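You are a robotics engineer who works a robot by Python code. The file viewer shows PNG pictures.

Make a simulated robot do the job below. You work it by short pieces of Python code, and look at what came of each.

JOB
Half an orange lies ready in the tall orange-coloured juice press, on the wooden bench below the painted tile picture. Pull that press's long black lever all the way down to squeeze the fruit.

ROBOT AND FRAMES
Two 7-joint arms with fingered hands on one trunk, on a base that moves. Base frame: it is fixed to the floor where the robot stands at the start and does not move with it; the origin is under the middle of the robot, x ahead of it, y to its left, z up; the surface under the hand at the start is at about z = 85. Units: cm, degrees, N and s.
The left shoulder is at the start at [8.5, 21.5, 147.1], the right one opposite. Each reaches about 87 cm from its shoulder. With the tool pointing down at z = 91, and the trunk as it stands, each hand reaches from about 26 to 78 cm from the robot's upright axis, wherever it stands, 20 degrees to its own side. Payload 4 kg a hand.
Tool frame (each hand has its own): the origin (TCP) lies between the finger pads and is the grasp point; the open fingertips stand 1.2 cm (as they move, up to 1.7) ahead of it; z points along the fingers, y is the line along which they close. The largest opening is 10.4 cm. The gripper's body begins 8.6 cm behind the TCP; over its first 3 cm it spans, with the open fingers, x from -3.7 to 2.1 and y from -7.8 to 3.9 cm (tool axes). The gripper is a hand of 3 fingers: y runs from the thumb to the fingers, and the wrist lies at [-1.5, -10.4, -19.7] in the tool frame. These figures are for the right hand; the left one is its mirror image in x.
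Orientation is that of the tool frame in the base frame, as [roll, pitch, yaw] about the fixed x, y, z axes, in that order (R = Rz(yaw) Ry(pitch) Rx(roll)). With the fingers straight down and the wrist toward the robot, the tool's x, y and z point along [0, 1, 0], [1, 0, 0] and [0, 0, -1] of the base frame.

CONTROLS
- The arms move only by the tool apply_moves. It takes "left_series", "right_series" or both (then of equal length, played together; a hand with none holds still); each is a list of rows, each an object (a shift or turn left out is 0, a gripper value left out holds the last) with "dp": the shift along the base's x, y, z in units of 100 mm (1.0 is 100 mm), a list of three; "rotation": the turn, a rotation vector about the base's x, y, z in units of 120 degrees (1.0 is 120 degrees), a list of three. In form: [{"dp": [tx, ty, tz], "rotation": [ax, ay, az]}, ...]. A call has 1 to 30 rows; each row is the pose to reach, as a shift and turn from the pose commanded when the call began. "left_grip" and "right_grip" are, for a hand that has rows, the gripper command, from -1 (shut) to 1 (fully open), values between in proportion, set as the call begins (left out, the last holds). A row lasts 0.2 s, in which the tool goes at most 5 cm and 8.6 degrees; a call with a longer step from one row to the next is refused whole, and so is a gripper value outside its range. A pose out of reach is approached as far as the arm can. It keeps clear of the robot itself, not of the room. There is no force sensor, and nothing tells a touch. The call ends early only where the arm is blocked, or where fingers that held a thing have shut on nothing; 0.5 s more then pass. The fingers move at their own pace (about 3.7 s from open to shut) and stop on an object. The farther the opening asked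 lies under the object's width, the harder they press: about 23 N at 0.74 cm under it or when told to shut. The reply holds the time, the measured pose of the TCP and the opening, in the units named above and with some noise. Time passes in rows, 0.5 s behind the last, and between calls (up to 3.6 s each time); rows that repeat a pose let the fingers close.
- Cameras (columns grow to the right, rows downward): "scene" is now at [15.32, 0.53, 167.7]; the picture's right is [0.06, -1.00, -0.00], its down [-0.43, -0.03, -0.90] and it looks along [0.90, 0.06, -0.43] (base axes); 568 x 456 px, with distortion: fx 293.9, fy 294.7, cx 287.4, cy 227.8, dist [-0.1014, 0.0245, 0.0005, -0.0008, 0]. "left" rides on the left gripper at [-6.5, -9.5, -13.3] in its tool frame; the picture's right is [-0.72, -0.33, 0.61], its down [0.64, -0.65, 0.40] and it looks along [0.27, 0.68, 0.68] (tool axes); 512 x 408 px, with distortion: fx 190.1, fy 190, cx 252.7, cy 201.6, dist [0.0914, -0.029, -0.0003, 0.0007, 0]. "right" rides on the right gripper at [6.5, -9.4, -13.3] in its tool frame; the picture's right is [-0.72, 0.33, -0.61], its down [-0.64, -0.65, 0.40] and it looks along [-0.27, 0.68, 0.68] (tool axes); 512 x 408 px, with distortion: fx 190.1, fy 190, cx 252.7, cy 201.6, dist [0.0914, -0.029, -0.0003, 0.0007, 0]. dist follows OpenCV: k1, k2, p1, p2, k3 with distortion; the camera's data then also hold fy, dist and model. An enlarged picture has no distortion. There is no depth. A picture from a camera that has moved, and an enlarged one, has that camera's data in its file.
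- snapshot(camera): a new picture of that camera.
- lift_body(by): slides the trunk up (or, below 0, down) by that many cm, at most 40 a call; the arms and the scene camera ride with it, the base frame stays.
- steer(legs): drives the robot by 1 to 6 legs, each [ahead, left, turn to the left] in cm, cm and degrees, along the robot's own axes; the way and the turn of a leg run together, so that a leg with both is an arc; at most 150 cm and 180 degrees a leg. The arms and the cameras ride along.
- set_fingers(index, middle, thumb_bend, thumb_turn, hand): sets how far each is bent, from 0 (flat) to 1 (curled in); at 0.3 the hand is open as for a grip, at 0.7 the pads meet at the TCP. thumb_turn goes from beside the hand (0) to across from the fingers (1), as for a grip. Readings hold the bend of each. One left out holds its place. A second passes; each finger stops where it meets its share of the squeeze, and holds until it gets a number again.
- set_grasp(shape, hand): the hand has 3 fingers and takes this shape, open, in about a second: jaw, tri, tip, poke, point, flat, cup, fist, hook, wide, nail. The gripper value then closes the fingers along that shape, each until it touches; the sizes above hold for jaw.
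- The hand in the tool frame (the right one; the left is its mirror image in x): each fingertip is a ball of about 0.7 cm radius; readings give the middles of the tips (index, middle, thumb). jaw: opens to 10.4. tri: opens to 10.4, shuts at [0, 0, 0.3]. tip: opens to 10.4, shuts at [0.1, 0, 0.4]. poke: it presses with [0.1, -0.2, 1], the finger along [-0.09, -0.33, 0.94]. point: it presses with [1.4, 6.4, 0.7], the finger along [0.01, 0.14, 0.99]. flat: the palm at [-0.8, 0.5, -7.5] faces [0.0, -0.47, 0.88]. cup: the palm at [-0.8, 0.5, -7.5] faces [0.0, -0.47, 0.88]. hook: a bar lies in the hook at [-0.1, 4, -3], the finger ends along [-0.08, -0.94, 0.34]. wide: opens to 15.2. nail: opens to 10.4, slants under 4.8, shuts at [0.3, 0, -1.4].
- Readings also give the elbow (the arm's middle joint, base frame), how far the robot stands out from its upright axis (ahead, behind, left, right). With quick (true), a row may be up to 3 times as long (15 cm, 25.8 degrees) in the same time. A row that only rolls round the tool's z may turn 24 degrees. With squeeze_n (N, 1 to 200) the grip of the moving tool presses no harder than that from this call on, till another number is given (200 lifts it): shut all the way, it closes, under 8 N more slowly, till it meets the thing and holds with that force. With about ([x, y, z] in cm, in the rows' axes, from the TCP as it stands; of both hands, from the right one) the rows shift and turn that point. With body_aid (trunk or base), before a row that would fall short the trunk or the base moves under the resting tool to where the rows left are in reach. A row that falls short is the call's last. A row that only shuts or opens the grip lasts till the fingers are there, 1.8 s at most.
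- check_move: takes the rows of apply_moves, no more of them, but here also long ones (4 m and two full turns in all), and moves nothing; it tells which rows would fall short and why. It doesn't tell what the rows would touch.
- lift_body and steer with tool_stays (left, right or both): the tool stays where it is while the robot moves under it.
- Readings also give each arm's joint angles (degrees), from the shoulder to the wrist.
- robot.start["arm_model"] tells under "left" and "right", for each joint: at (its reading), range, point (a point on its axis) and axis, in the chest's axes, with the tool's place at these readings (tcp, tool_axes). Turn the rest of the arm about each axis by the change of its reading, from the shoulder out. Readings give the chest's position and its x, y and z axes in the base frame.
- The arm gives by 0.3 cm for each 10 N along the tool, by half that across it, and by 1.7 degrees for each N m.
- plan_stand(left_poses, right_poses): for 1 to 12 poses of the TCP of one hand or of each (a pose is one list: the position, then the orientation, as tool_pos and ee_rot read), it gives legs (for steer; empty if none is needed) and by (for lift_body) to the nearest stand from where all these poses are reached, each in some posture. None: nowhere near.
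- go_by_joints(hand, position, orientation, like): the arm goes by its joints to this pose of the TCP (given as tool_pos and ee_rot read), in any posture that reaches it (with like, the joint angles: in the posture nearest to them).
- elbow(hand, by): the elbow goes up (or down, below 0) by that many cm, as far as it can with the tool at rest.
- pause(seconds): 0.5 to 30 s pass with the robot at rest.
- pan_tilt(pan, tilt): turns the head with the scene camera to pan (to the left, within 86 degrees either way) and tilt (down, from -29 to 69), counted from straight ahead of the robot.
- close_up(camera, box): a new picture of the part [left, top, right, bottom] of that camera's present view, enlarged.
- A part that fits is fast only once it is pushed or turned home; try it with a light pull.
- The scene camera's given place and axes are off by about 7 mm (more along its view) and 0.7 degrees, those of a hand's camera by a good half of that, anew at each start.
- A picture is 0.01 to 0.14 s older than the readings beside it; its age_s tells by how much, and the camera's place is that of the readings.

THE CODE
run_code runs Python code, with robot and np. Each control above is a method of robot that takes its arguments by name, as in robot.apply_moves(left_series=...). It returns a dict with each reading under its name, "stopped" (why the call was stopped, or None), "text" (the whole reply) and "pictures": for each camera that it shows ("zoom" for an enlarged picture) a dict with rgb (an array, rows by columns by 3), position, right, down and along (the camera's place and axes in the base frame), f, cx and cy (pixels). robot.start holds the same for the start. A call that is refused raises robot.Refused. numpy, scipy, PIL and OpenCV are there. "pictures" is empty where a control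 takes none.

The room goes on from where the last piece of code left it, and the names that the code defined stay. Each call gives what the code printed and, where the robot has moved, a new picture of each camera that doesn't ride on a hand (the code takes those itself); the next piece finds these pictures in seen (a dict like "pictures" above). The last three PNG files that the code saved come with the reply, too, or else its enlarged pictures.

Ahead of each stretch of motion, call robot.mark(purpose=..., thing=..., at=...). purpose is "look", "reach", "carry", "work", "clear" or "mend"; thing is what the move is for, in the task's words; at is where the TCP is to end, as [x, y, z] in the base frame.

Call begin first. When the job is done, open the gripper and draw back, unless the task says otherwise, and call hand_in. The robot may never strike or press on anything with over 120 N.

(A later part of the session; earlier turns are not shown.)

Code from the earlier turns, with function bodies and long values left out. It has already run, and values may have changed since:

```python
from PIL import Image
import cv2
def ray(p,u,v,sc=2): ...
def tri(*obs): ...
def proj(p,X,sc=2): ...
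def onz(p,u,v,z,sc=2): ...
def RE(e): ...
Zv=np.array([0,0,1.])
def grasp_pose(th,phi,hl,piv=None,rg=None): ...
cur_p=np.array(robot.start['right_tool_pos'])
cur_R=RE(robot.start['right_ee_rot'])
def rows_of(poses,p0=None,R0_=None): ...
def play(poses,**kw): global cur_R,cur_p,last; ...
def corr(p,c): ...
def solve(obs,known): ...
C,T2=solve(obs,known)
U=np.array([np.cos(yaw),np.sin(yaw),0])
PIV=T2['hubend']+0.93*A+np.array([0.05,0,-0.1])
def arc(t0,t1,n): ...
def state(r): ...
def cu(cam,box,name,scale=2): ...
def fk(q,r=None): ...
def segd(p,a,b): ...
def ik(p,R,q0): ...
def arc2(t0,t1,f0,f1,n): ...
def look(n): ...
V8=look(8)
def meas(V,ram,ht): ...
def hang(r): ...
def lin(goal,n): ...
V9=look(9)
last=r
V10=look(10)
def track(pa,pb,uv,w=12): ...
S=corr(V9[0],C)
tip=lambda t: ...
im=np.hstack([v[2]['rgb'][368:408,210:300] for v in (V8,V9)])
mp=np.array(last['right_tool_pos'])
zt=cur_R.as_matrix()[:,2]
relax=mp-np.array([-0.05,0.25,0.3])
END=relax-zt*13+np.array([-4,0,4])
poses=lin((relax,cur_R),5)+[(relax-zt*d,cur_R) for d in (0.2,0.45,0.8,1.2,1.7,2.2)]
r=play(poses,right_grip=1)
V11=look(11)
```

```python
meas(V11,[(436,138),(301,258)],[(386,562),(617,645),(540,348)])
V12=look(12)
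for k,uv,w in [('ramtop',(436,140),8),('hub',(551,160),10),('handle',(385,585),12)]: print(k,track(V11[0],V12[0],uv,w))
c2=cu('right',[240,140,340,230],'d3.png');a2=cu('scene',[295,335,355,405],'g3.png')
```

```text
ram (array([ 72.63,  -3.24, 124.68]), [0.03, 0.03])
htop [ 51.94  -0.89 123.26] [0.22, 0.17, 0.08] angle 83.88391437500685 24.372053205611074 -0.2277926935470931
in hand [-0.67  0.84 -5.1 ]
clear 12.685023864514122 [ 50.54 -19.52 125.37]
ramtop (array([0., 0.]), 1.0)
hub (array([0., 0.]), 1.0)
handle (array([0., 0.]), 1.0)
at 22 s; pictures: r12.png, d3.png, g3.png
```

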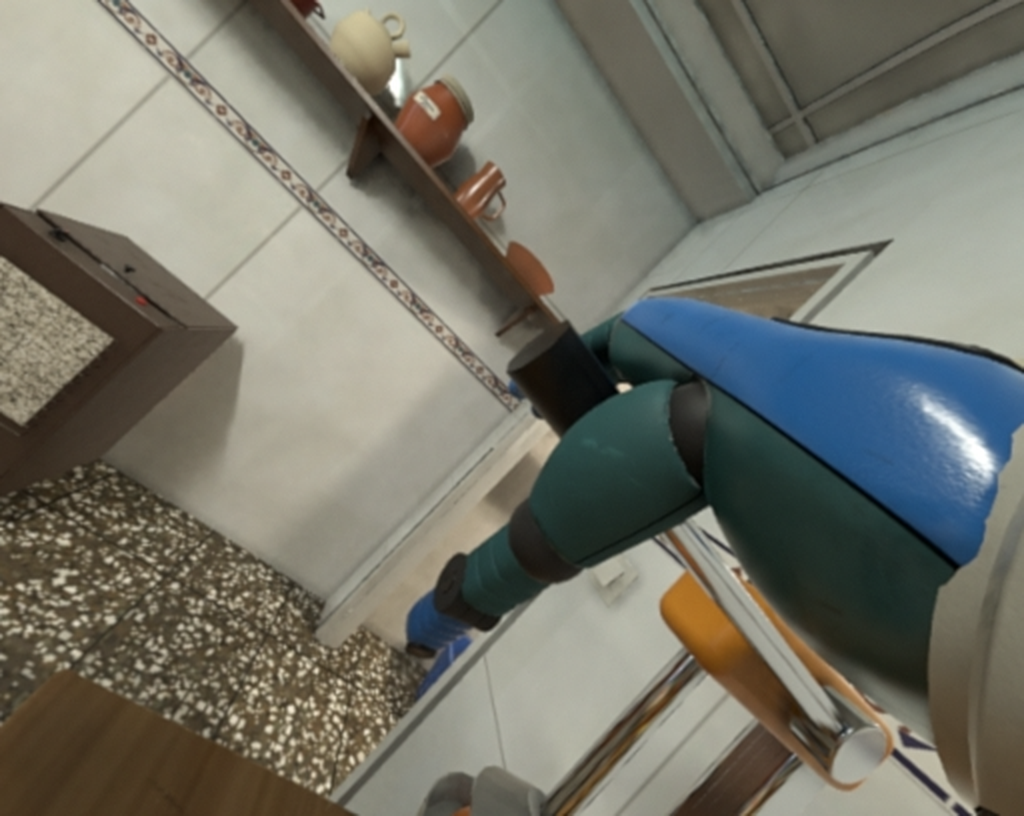

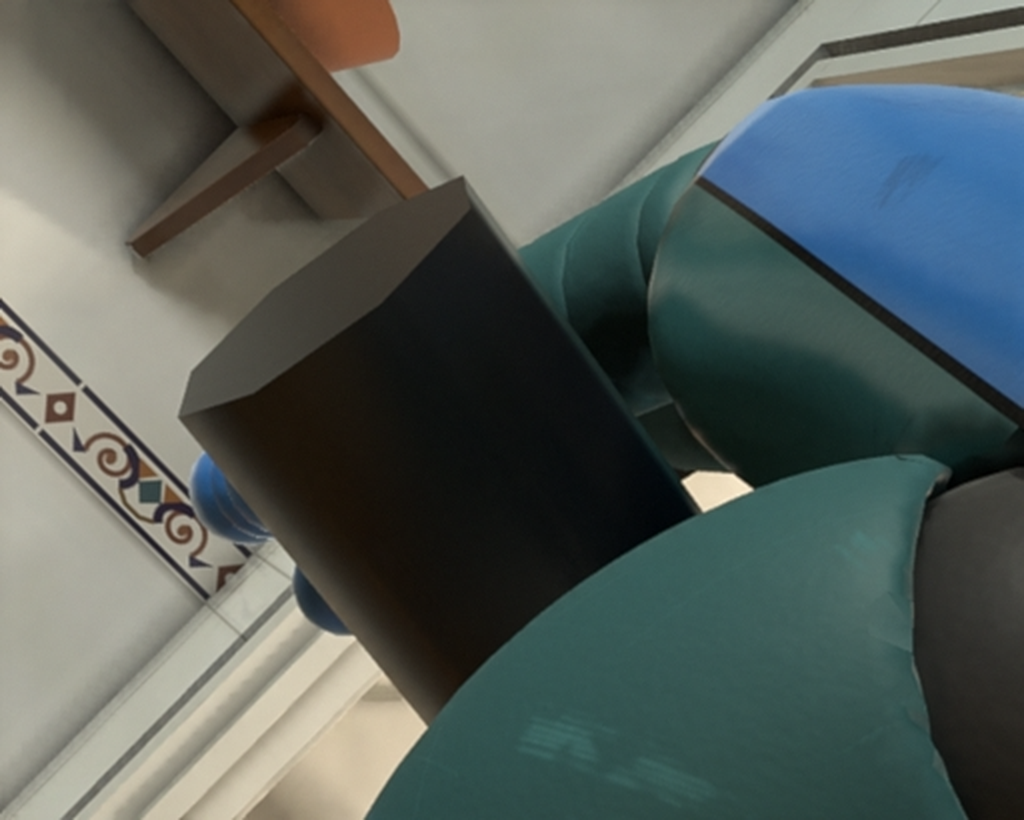

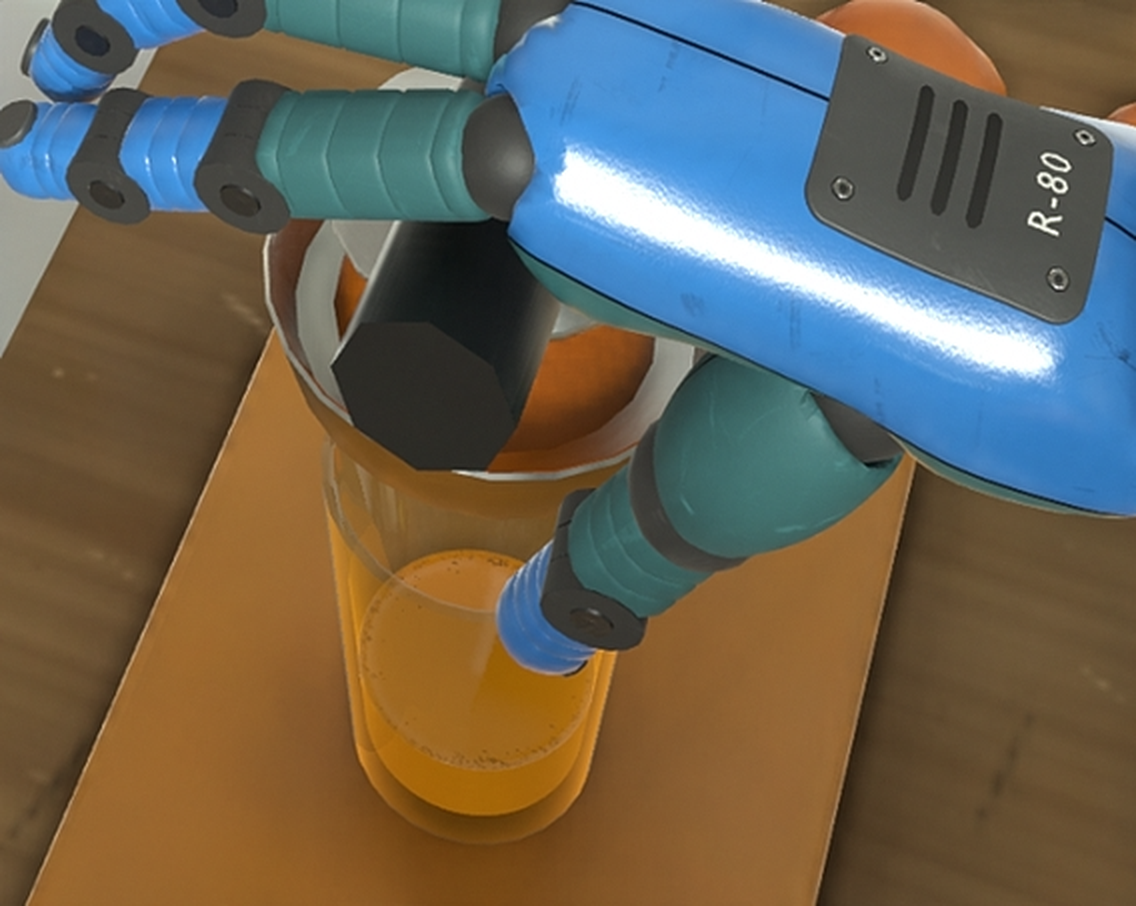

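```python
END=cur_p-zt*13+np.array([-5,0,5])
robot.mark(purpose='clear',thing="the juice press's long black lever",at=END.tolist())
c0=cur_p;c1=cur_p-zt*11;c2=END
poses=[]
for i in range(1,11):
    t=i/10;s=t*t*(3-2*t)
    poses.append(((1-s)**2*c0+2*s*(1-s)*c1+s*s*c2,cur_R))
ck=robot.check_move(right_series=rows_of(poses));print(ck['text'])
if 'every row' in ck['text']:
    r=play(poses)
    V13=look(13)
    for k,uv,w in [('ramtop',(436,140),8),('hub',(551,160),10),('handle',(385,585),12)]: print(k,track(V12[0],V13[0],uv,w))
    for X in ([72.3,-3.3,124.7],PIV,tip(84)): print('cam shift',proj(corr(V13[0],C),X)-proj(corr(V12[0],C),X))
    p=robot.snapshot(camera='scene')['pictures']['scene']
    Image.fromarray(p['rgb']).resize((1420,1140),Image.LANCZOS).save('s_end.png')
    cu('scene',[265,262,425,422],'zs_end.png');cu('left',[310,100,512,270],'zl_end.png')
```

```text
every row is in reach
right fingertips at the last pose, as now bent (base frame): [[48.4, -3.3, 136.5], [50.2, -3.7, 136.7], [46.9, -11.6, 128.3]]
max step 2.81 0.0
stopped None t 24.7 pos [ 47.97  -7.74 132.65] err [-0.08  0.13  0.09] rot err [-0.   0.  -0.1]
right_opening 10.1
right_bend [0.31, 0.3, 0.32, 0.97]
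right_fingertips [[0.65, 5.66, 0.3], [-1.09, 5.93, 0.38], [-0.02, -5.96, 0.18]]
right_joint angles [18.9, 48.5, -9.4, 124.4, 102.5, -47.1, -37.5]
right_elbow [19.4, -45.5, 124.69]
chest position [0.38, 0.01, 143.54]
clear 25.671850985016466 [ 42.13 -28.09 139.44]
ramtop (array([-1.75, -1.  ]), 0.87)
hub (array([-2.75, -0.75]), 0.77)
handle (array([-3.75, -2.  ]), 0.96)
cam shift [-1.3 -1. ]
cam shift [-1.21 -0.97]
cam shift [-1.69 -1.62]
at 25 s; pictures: scene, s_end.png, zs_end.png, zl_end.png
```

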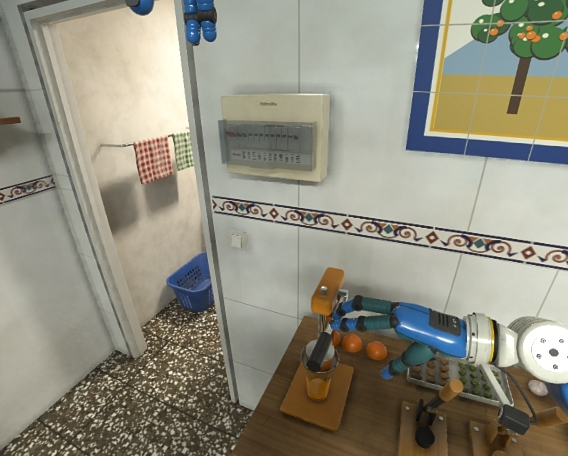

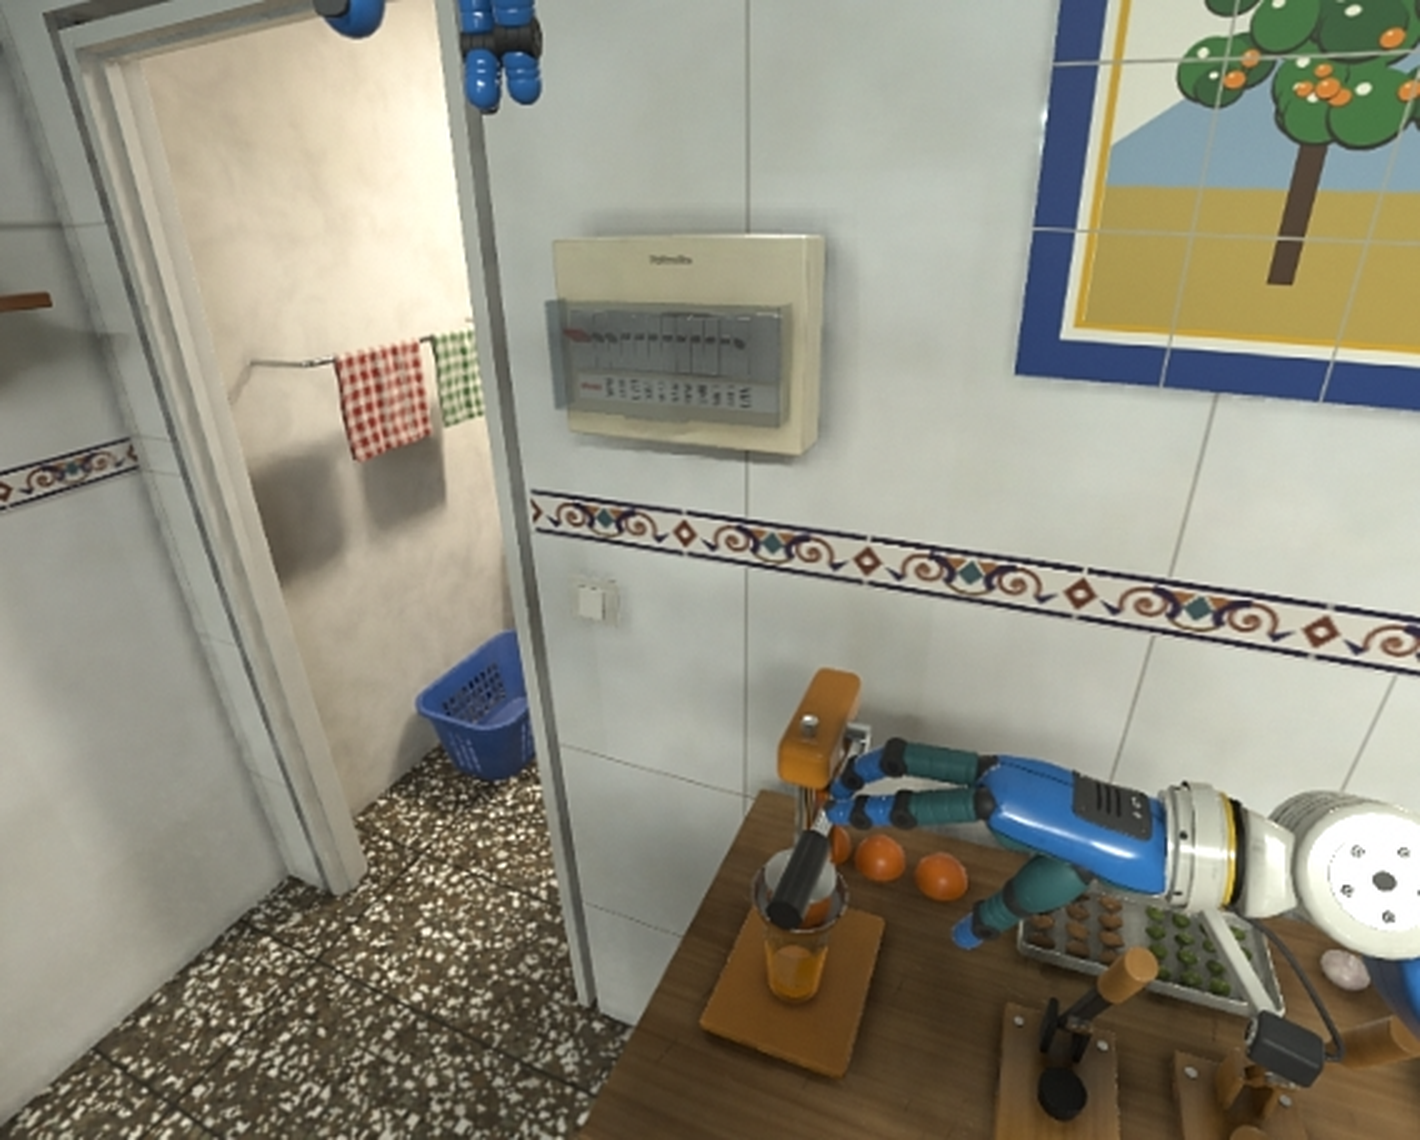

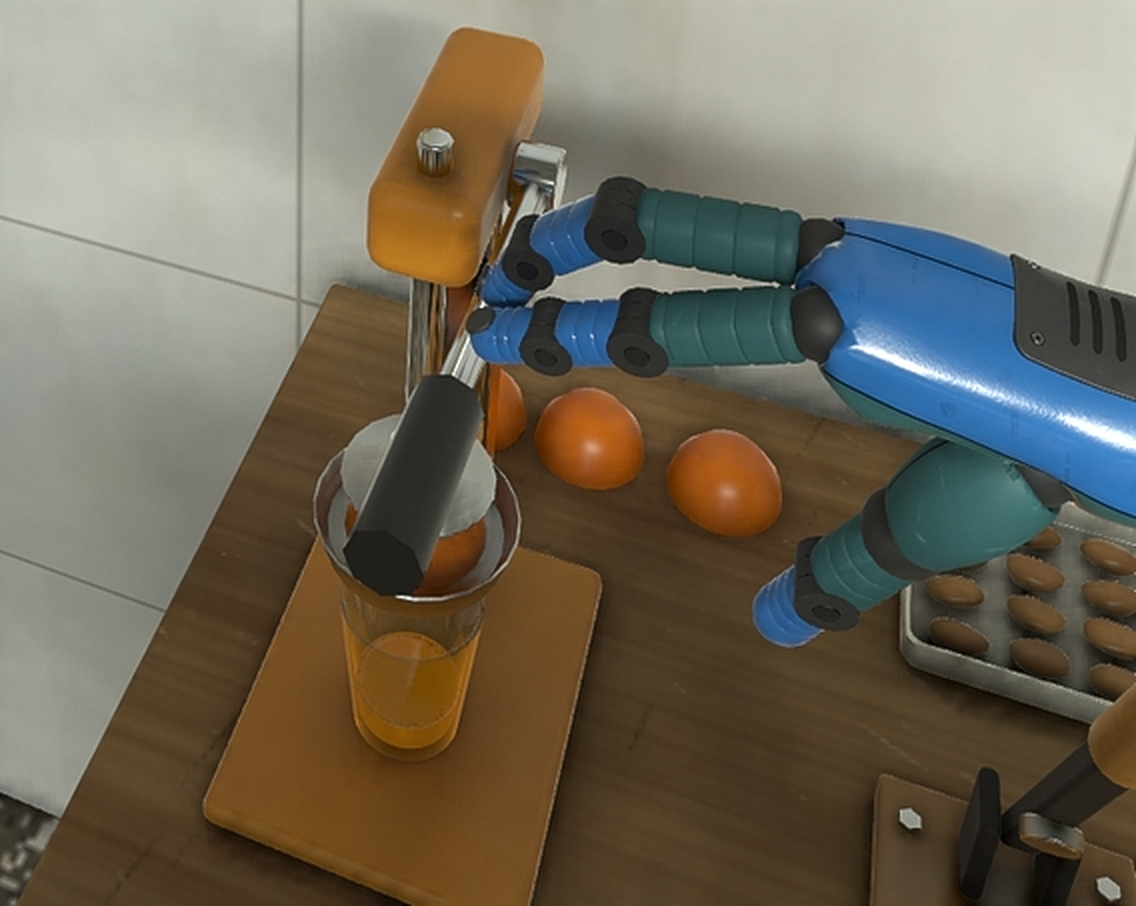

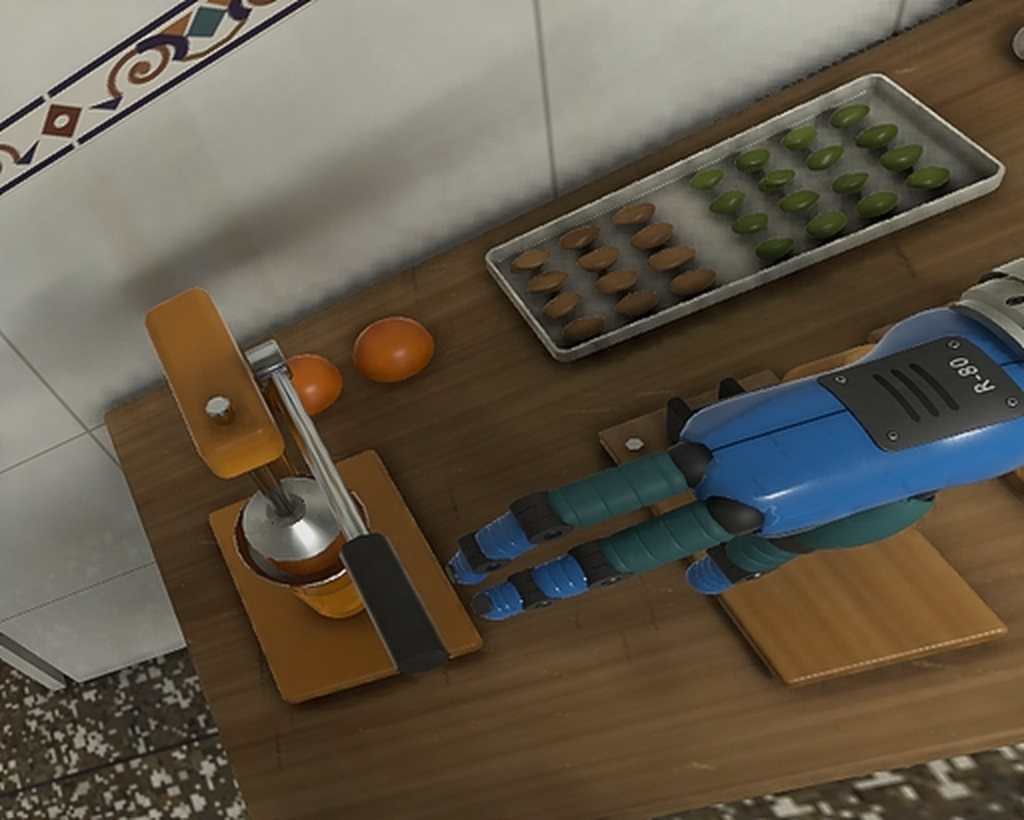

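Request:
hand_in()

```text
Handed in.
```

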